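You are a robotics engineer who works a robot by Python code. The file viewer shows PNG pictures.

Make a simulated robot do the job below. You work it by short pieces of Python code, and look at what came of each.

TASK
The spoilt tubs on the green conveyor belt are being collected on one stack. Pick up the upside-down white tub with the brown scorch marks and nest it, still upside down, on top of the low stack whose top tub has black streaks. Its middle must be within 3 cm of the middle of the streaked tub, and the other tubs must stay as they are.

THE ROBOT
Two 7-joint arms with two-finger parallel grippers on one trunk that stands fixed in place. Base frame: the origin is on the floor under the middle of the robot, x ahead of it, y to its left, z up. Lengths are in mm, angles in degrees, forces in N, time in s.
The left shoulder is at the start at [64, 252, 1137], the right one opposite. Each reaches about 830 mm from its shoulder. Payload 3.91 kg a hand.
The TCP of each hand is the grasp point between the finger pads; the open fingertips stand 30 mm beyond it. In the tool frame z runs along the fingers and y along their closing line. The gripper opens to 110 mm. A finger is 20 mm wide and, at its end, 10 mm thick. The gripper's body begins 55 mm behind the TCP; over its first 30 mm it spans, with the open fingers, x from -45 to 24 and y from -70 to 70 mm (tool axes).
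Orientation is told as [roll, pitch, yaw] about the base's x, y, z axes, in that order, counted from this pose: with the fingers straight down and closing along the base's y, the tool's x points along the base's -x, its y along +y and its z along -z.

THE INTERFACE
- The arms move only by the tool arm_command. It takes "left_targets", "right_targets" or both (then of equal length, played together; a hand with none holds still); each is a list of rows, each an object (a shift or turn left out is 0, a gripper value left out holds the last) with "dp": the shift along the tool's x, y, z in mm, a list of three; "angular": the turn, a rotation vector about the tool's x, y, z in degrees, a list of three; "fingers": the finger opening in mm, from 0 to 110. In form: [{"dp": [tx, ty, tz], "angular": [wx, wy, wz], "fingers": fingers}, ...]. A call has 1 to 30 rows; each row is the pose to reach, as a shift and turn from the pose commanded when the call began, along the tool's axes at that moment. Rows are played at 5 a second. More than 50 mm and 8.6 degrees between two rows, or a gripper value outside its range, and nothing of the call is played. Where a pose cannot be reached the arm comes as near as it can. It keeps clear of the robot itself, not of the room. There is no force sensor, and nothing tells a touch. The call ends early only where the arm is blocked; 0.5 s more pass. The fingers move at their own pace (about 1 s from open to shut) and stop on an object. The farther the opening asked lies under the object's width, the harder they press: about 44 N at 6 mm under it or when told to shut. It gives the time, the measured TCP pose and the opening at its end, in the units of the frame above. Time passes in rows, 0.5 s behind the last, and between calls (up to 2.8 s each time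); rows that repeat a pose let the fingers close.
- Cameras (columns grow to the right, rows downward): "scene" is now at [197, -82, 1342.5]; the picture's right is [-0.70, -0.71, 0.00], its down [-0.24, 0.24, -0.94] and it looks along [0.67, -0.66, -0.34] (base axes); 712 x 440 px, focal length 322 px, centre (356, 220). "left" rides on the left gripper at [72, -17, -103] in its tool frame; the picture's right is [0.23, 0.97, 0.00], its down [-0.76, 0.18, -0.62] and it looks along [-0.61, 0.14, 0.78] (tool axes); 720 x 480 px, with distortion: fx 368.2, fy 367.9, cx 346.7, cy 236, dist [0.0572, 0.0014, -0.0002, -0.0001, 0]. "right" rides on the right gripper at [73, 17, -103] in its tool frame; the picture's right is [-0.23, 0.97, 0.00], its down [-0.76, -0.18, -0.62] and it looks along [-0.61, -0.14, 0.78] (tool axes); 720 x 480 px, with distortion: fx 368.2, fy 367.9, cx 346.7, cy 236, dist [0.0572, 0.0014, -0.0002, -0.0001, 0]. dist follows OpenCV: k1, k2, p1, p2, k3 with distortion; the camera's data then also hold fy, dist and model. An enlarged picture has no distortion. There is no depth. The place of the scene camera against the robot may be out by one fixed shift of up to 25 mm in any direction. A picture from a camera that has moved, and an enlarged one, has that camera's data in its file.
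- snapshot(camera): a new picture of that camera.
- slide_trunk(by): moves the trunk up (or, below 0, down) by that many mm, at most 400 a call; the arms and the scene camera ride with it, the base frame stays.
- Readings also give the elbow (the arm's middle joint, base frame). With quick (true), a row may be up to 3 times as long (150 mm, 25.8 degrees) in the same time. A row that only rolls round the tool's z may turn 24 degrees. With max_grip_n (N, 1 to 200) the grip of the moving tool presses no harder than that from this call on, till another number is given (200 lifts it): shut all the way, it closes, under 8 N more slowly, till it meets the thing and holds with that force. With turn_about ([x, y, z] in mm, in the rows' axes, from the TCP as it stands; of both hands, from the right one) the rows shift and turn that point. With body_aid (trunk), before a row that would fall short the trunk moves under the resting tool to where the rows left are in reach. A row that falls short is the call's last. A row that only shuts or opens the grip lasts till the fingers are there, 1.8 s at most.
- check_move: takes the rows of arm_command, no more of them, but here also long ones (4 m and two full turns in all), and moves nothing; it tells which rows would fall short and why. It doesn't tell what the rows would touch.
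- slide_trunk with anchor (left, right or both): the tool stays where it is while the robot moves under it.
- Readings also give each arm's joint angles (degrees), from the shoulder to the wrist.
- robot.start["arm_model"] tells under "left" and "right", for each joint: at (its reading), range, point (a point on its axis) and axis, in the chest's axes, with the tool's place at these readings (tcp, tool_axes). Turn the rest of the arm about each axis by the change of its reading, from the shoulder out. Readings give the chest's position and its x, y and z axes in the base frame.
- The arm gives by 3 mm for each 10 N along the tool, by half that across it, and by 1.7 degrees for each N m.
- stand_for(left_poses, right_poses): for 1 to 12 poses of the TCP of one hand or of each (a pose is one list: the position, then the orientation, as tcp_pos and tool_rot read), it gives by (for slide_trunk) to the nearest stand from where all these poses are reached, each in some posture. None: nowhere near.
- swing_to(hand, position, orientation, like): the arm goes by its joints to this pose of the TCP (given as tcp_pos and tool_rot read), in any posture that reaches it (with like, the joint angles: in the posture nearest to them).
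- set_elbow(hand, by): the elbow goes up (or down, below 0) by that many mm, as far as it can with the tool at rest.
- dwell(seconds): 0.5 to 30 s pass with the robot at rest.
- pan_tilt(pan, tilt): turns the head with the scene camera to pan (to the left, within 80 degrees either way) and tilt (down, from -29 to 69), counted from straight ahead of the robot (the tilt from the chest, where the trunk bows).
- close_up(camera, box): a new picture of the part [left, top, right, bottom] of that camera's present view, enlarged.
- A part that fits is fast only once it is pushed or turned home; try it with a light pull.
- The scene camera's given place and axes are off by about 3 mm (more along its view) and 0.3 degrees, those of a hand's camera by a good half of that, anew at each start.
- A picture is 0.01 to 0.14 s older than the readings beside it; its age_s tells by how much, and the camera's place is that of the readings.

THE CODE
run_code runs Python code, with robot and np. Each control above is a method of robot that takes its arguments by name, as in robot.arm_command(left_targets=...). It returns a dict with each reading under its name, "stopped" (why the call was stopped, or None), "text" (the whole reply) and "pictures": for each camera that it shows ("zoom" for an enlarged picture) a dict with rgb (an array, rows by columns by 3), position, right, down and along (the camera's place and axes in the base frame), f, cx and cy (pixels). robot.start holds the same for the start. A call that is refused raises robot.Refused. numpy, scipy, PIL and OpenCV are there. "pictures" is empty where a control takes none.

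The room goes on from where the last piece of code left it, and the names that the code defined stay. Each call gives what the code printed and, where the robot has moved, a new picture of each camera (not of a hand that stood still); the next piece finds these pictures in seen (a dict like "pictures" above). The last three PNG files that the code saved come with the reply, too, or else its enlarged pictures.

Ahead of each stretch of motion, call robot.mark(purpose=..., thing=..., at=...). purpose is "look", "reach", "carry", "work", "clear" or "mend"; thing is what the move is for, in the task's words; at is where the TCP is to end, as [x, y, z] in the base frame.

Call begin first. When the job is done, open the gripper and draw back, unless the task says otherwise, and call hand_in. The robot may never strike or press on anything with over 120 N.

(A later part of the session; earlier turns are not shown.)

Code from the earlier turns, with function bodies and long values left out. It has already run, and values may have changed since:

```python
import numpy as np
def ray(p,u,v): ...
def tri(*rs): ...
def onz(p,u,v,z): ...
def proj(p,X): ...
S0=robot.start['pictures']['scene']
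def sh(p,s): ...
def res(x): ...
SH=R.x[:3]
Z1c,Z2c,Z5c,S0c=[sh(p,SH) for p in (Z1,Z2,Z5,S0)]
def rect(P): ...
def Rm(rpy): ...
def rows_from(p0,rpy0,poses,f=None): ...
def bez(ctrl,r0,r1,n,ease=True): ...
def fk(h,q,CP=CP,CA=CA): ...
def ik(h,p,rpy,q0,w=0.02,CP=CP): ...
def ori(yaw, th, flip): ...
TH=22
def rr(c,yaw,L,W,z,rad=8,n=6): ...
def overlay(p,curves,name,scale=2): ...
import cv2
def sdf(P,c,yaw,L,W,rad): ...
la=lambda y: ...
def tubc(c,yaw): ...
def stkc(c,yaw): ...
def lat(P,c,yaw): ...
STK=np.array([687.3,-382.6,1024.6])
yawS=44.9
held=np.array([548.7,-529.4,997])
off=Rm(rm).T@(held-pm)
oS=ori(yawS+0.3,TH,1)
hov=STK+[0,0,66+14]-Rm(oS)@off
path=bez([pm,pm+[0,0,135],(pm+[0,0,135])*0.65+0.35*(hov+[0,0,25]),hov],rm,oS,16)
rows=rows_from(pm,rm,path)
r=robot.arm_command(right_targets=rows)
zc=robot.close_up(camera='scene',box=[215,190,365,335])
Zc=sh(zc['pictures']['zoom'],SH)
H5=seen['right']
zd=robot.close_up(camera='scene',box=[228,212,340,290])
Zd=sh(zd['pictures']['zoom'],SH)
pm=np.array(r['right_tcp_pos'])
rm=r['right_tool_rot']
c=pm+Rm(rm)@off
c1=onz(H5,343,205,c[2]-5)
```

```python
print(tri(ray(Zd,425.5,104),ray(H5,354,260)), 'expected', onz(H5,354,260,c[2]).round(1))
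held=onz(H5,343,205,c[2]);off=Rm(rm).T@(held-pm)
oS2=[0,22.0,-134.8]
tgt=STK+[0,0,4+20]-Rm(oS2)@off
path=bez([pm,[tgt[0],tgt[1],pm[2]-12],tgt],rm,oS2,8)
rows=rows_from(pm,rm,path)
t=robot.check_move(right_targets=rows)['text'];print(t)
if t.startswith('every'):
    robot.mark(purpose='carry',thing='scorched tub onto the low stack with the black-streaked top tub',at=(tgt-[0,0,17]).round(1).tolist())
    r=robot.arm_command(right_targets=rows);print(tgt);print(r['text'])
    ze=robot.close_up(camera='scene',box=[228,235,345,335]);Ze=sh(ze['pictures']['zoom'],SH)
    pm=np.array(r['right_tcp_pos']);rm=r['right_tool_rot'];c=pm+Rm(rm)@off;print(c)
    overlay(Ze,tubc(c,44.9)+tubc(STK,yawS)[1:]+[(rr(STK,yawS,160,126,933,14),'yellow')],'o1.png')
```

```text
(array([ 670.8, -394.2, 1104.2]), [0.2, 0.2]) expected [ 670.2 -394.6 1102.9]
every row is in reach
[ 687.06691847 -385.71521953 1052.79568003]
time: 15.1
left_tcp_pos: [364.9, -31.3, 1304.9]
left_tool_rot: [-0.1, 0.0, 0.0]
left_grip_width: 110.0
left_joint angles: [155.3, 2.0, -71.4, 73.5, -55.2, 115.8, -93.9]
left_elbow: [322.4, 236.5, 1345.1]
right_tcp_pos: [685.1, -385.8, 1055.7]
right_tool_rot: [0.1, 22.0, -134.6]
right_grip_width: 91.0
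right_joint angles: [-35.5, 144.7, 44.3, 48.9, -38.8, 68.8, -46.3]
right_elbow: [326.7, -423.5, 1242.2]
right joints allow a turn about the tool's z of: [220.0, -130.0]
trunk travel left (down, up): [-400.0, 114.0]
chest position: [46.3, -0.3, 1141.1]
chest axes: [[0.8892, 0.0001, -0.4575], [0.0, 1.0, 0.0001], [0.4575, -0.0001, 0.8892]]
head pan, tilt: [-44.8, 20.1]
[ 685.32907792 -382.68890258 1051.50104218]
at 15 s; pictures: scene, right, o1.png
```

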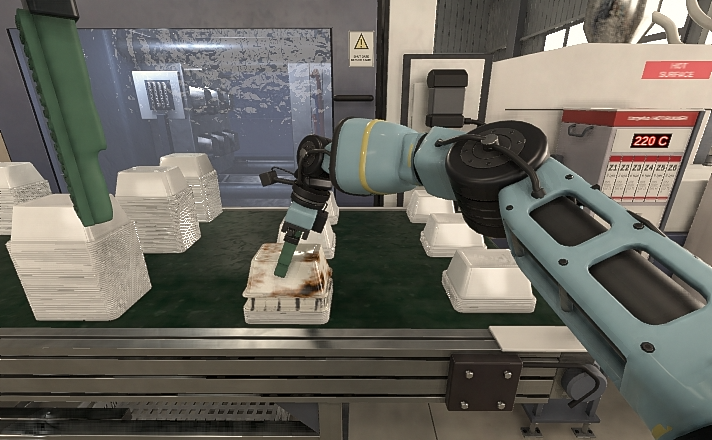

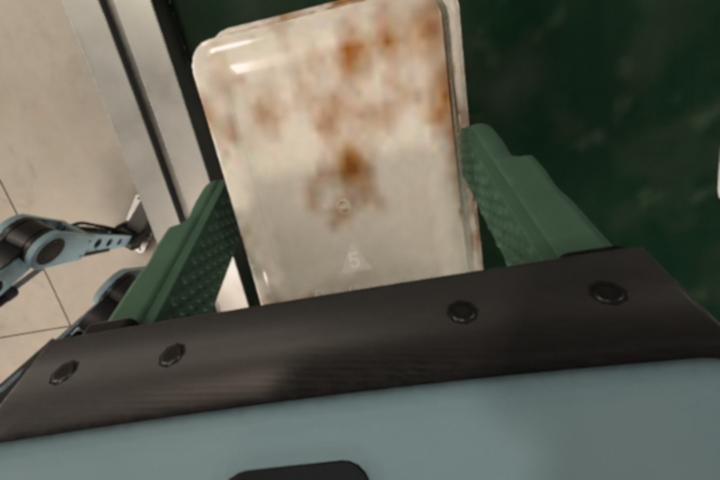

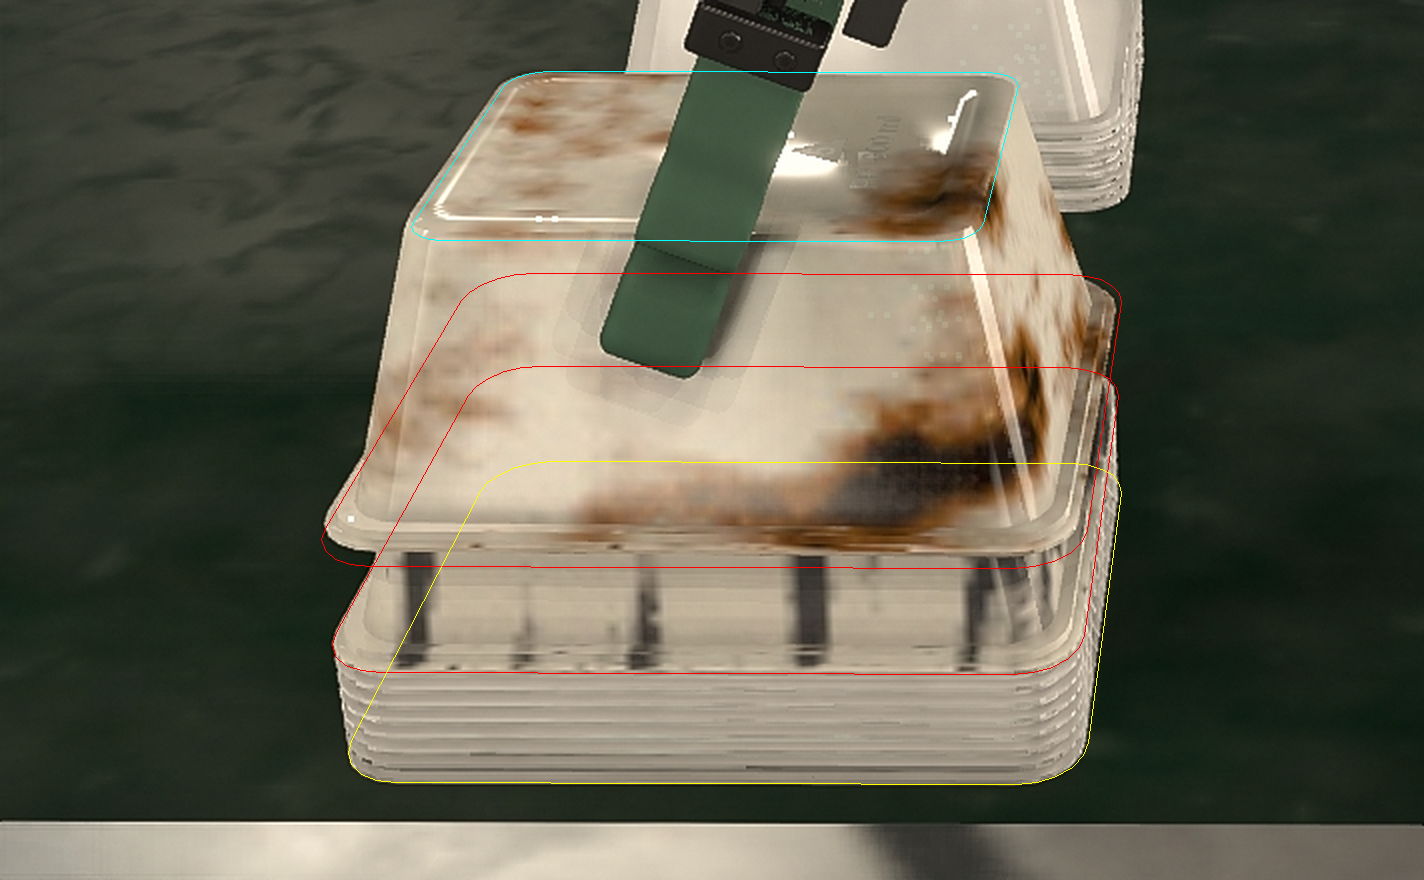

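```python
tgt=pm+[1.3,0,-18.5]
path=bez([pm,tgt],rm,rm,5)
robot.mark(purpose='carry',thing='scorched tub onto the low stack with the black-streaked top tub',at=tgt.round(1).tolist())
r=robot.arm_command(right_targets=rows_from(pm,rm,path));print(tgt);print(r['text'])
ze=robot.close_up(camera='scene',box=[228,235,345,335]);Ze=sh(ze['pictures']['zoom'],SH)
pm=np.array(r['right_tcp_pos']);rm=r['right_tool_rot'];c=pm+Rm(rm)@off;print(c)
overlay(Ze,tubc(STK+[0,0,4],yawS)+[(rr(STK,yawS,160,126,933,14),'yellow')],'o1.png')
```

```text
[ 686.4 -385.8 1037.2]
time: 16.9
left_tcp_pos: [364.5, -30.9, 1304.8]
left_tool_rot: [-0.1, 0.0, 0.0]
left_grip_width: 110.0
left_joint angles: [155.3, 2.0, -71.4, 73.5, -55.2, 115.8, -93.9]
left_elbow: [322.4, 236.5, 1345.1]
right_tcp_pos: [686.6, -385.7, 1036.7]
right_tool_rot: [0.1, 22.1, -134.5]
right_grip_width: 94.9
right_joint angles: [-36.9, 144.3, 44.0, 50.0, -38.7, 66.4, -46.5]
right_elbow: [326.5, -430.3, 1233.7]
right joints allow a turn about the tool's z of: [220.0, -130.0]
trunk travel left (down, up): [-395.0, 119.0]
chest position: [46.0, -0.0, 1141.1]
chest axes: [[0.8893, -0.0001, -0.4573], [0.0, 1.0, -0.0002], [0.4573, 0.0001, 0.8893]]
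head pan, tilt: [-44.8, 20.1]
[ 686.82878181 -382.58328299 1032.50519553]
at 17 s; pictures: scene, right, o1.png
```

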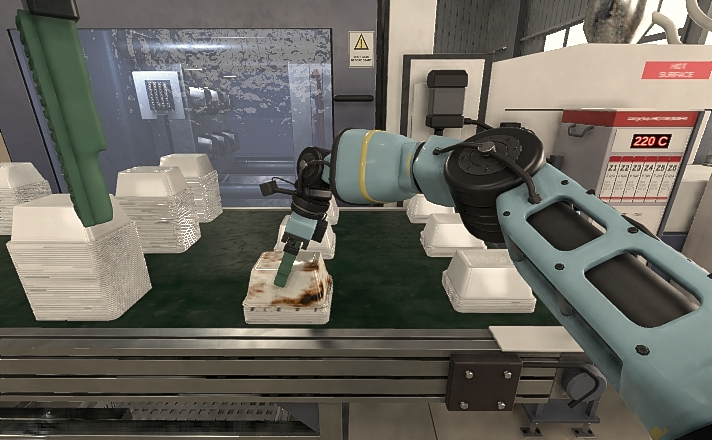

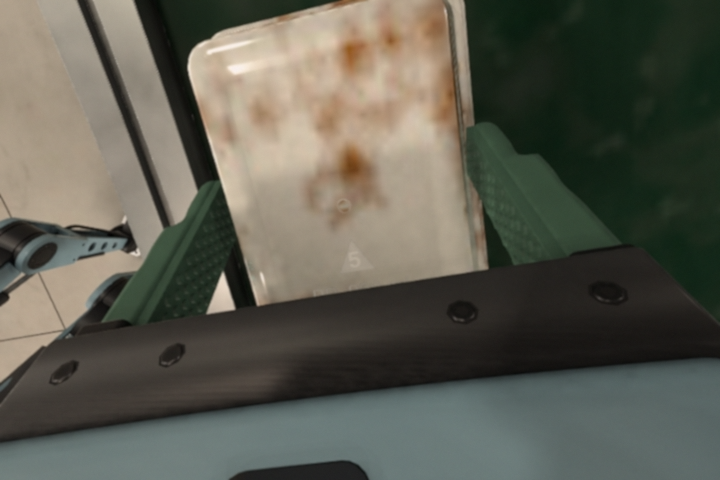

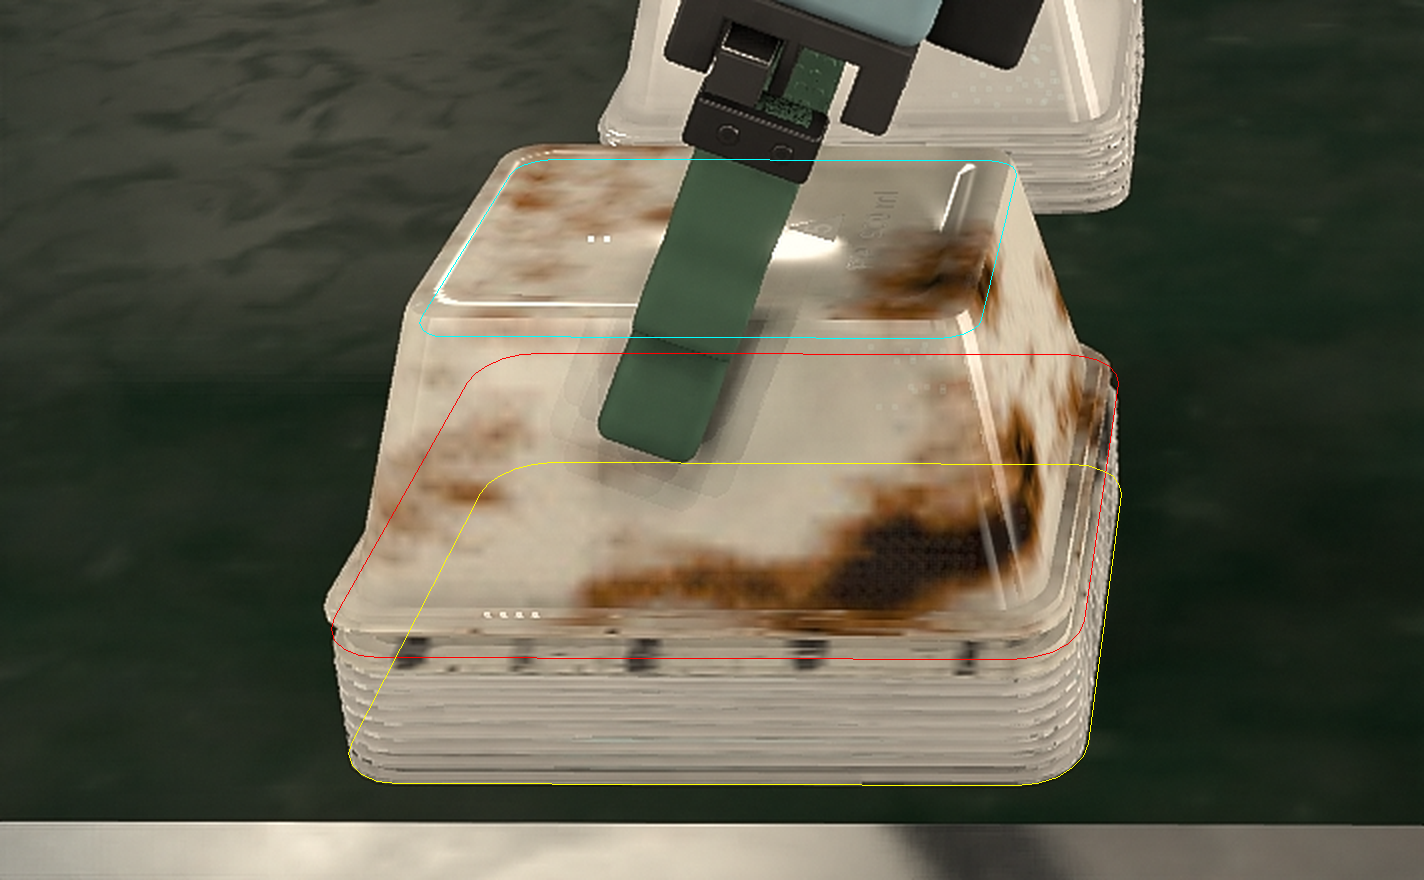

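```python
back=pm-Rm(rm)[:,2]*135
ds=[0,3,9,17,28,42,60,80,100,117,129,135]
rows=[{'dp':[0,0,-float(d)],'fingers':110} for d in ds]
t=robot.check_move(right_targets=rows)['text'];print(t)
if t.startswith('every'):
    robot.mark(purpose='clear',thing='scorched tub nested on the streaked stack',at=back.round(1).tolist())
    r=robot.arm_command(right_targets=rows[:1]);print(r['right_grip_width'])
    if r['right_grip_width']>108:
        r=robot.arm_command(right_targets=rows[1:]);print(r['text'])
    zf=robot.close_up(camera='scene',box=[228,235,345,335]);Zf=sh(zf['pictures']['zoom'],SH)
    overlay(Zf,tubc(STK+[0,0,4],yawS)+[(rr(STK,yawS,160,126,933,14),'yellow')],'o1.png')
```

```text
every row is in reach
109.9
time: 20.0
left_tcp_pos: [364.9, -31.1, 1304.8]
left_tool_rot: [-0.1, 0.0, 0.0]
left_grip_width: 110.0
left_joint angles: [155.3, 2.0, -71.4, 73.5, -55.2, 115.8, -93.9]
left_elbow: [322.4, 236.5, 1345.1]
right_tcp_pos: [651.2, -420.6, 1161.9]
right_tool_rot: [0.1, 22.1, -134.5]
right_grip_width: 109.9
right_joint angles: [-25.1, 143.4, 42.7, 44.4, -37.8, 81.7, -48.3]
right_elbow: [298.6, -431.8, 1283.9]
right joints allow a turn about the tool's z of: [220.0, -130.0]
trunk travel left (down, up): [-395.0, 119.0]
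chest position: [46.3, -0.2, 1141.1]
chest axes: [[0.8892, 0.0, -0.4575], [0.0, 1.0, 0.0], [0.4575, 0.0, 0.8892]]
head pan, tilt: [-44.8, 20.1]
at 20 s; pictures: scene, right, o1.png
```

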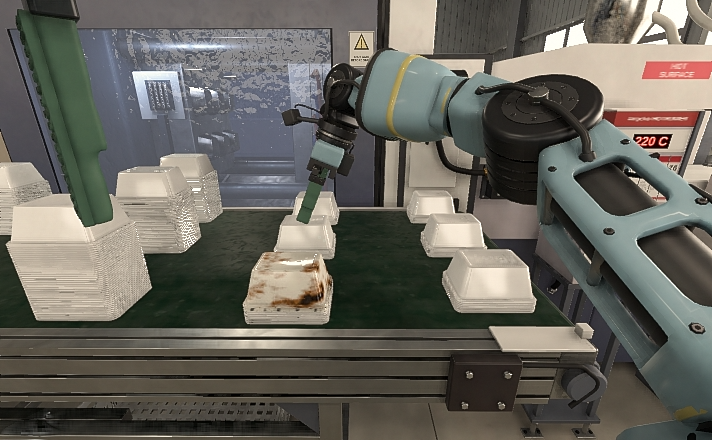

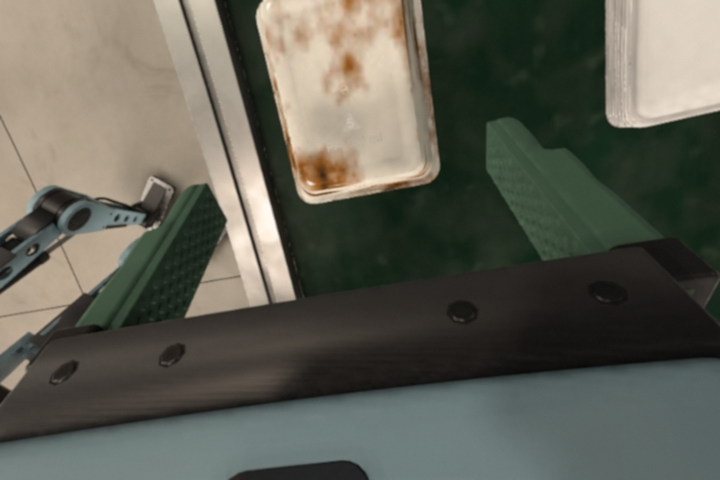

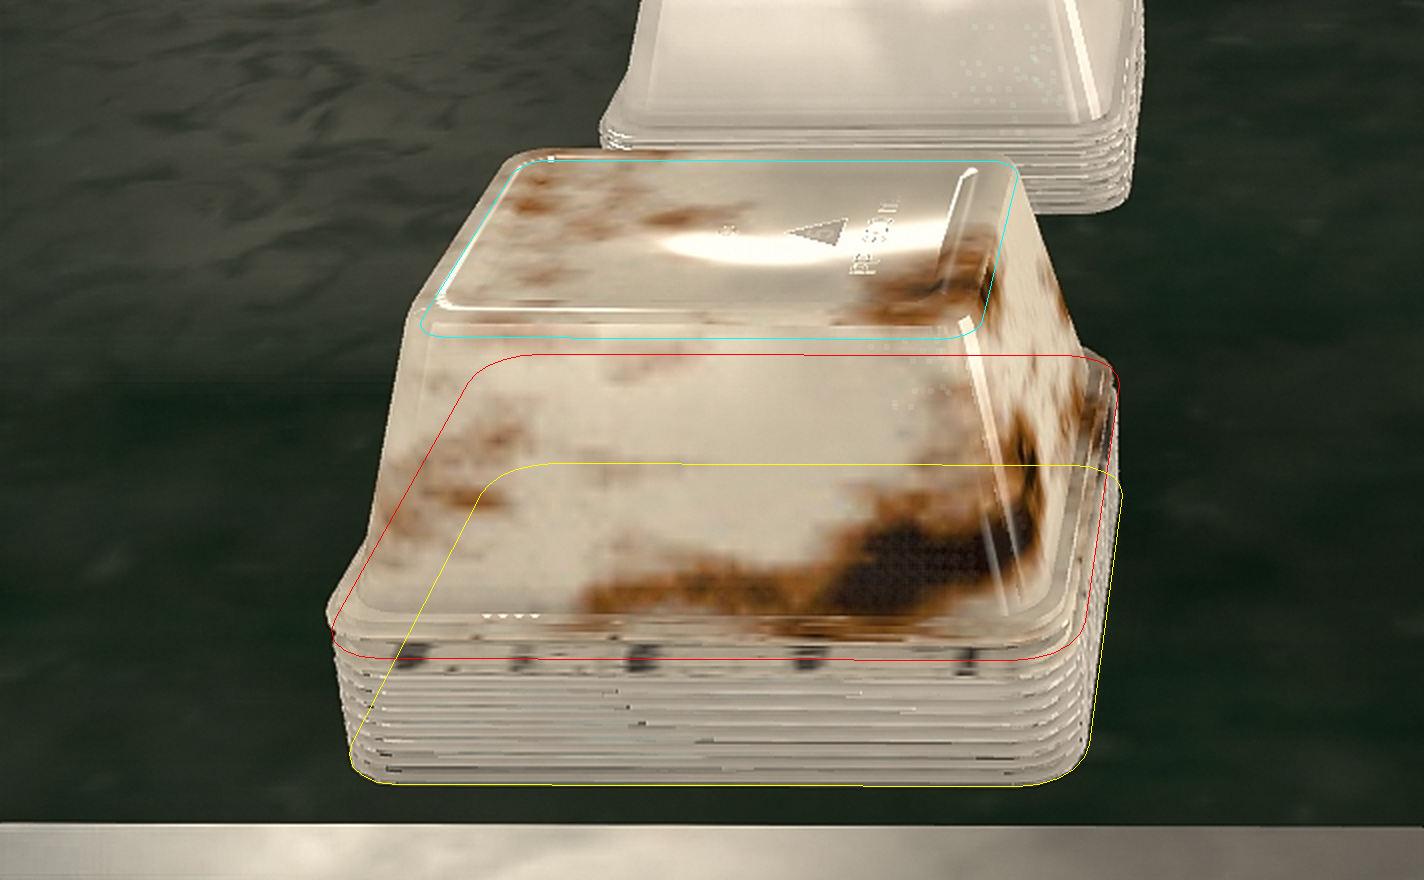

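```python
H6=seen['right'];Sf=sh(seen['scene'],SH)
zg=robot.close_up(camera='right',box=[240,0,460,215]);Zg=zg['pictures']['zoom']
X,e=tri(ray(Zf,364,115.5),ray(H6,345,97));print(X,e,X-STK)
for n,a,b in [('right stack NL',(454,314),None),('behind streak NL',(275,258),None),('tall NR',(118,321),None),('right mid NL',(425,257),None),('right far NL',(409,224),None),('mid tall NR',(178,254),None)]:
    P=onz(S0c,*a,932);uv=proj(Sf,P)[0]
    g0=cv2.cvtColor(np.asarray(S0['rgb']).astype('uint8'),cv2.COLOR_RGB2GRAY);g1=cv2.cvtColor(np.asarray(Sf['rgb']).astype('uint8'),cv2.COLOR_RGB2GRAY)
    t=g0[a[1]-12:a[1]+7,a[0]-10:a[0]+11];u,v=int(round(uv[0])),int(round(uv[1]))
    mt=cv2.matchTemplate(g1[v-20:v+15,u-18:u+19],t,cv2.TM_CCOEFF_NORMED);_,s,_,l=cv2.minMaxLoc(mt)
    print(n,'px shift',l[0]-8,l[1]-8,round(s,2))
```

```text
[ 685.  -384.  1031.8] [3.5, 3.5] [-2.3 -1.4  7.2]
right stack NL px shift -1 0 0.98
behind streak NL px shift 0 -4 0.81
tall NR px shift -1 1 0.97
right mid NL px shift 0 0 0.96
right far NL px shift 0 0 0.97
mid tall NR px shift 1 -1 0.9
at 20 s; pictures: 058_zoom.png
```

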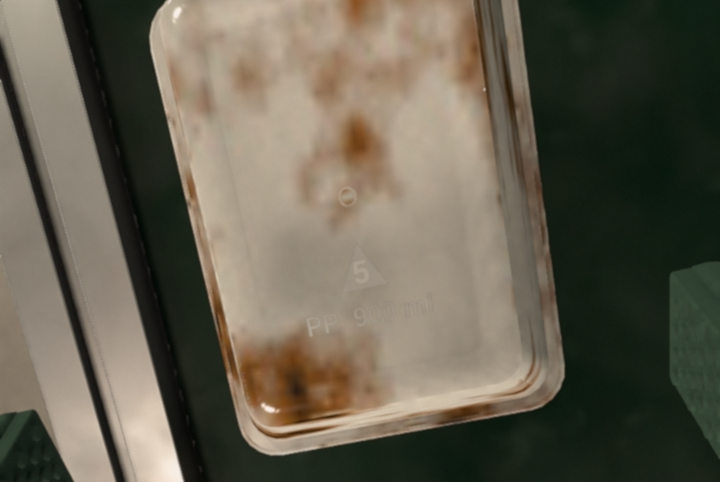

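```python
X,e=tri(ray(Zf,364,115.5),ray(Zg,347,196));print(X,e,X-STK)
for a,z in [((277,246),960),((333,252),945),((337,215),945)]:
    P=onz(S0c,*a,z);uv=proj(Sf,P)[0]
    t=g0[a[1]-8:a[1]+5,a[0]-6:a[0]+9];u,v=int(round(uv[0])),int(round(uv[1]))
    mt=cv2.matchTemplate(g1[v-14:v+11,u-12:u+15],t,cv2.TM_CCOEFF_NORMED);_,s,_,l=cv2.minMaxLoc(mt)
    print(a,'px shift',l[0]-6,l[1]-6,round(s,2))
```

```text
[ 687.3 -382.9 1031.3] [1.3, 1.3] [ 0.  -0.3  6.7]
(277, 246) px shift 0 -1 0.98
(333, 252) px shift 0 -2 0.98
(337, 215) px shift 0 0 0.95
at 20 s; pictures: none, as the robot has not moved
```

Request:
hand_in()

```text
Handed in.
```

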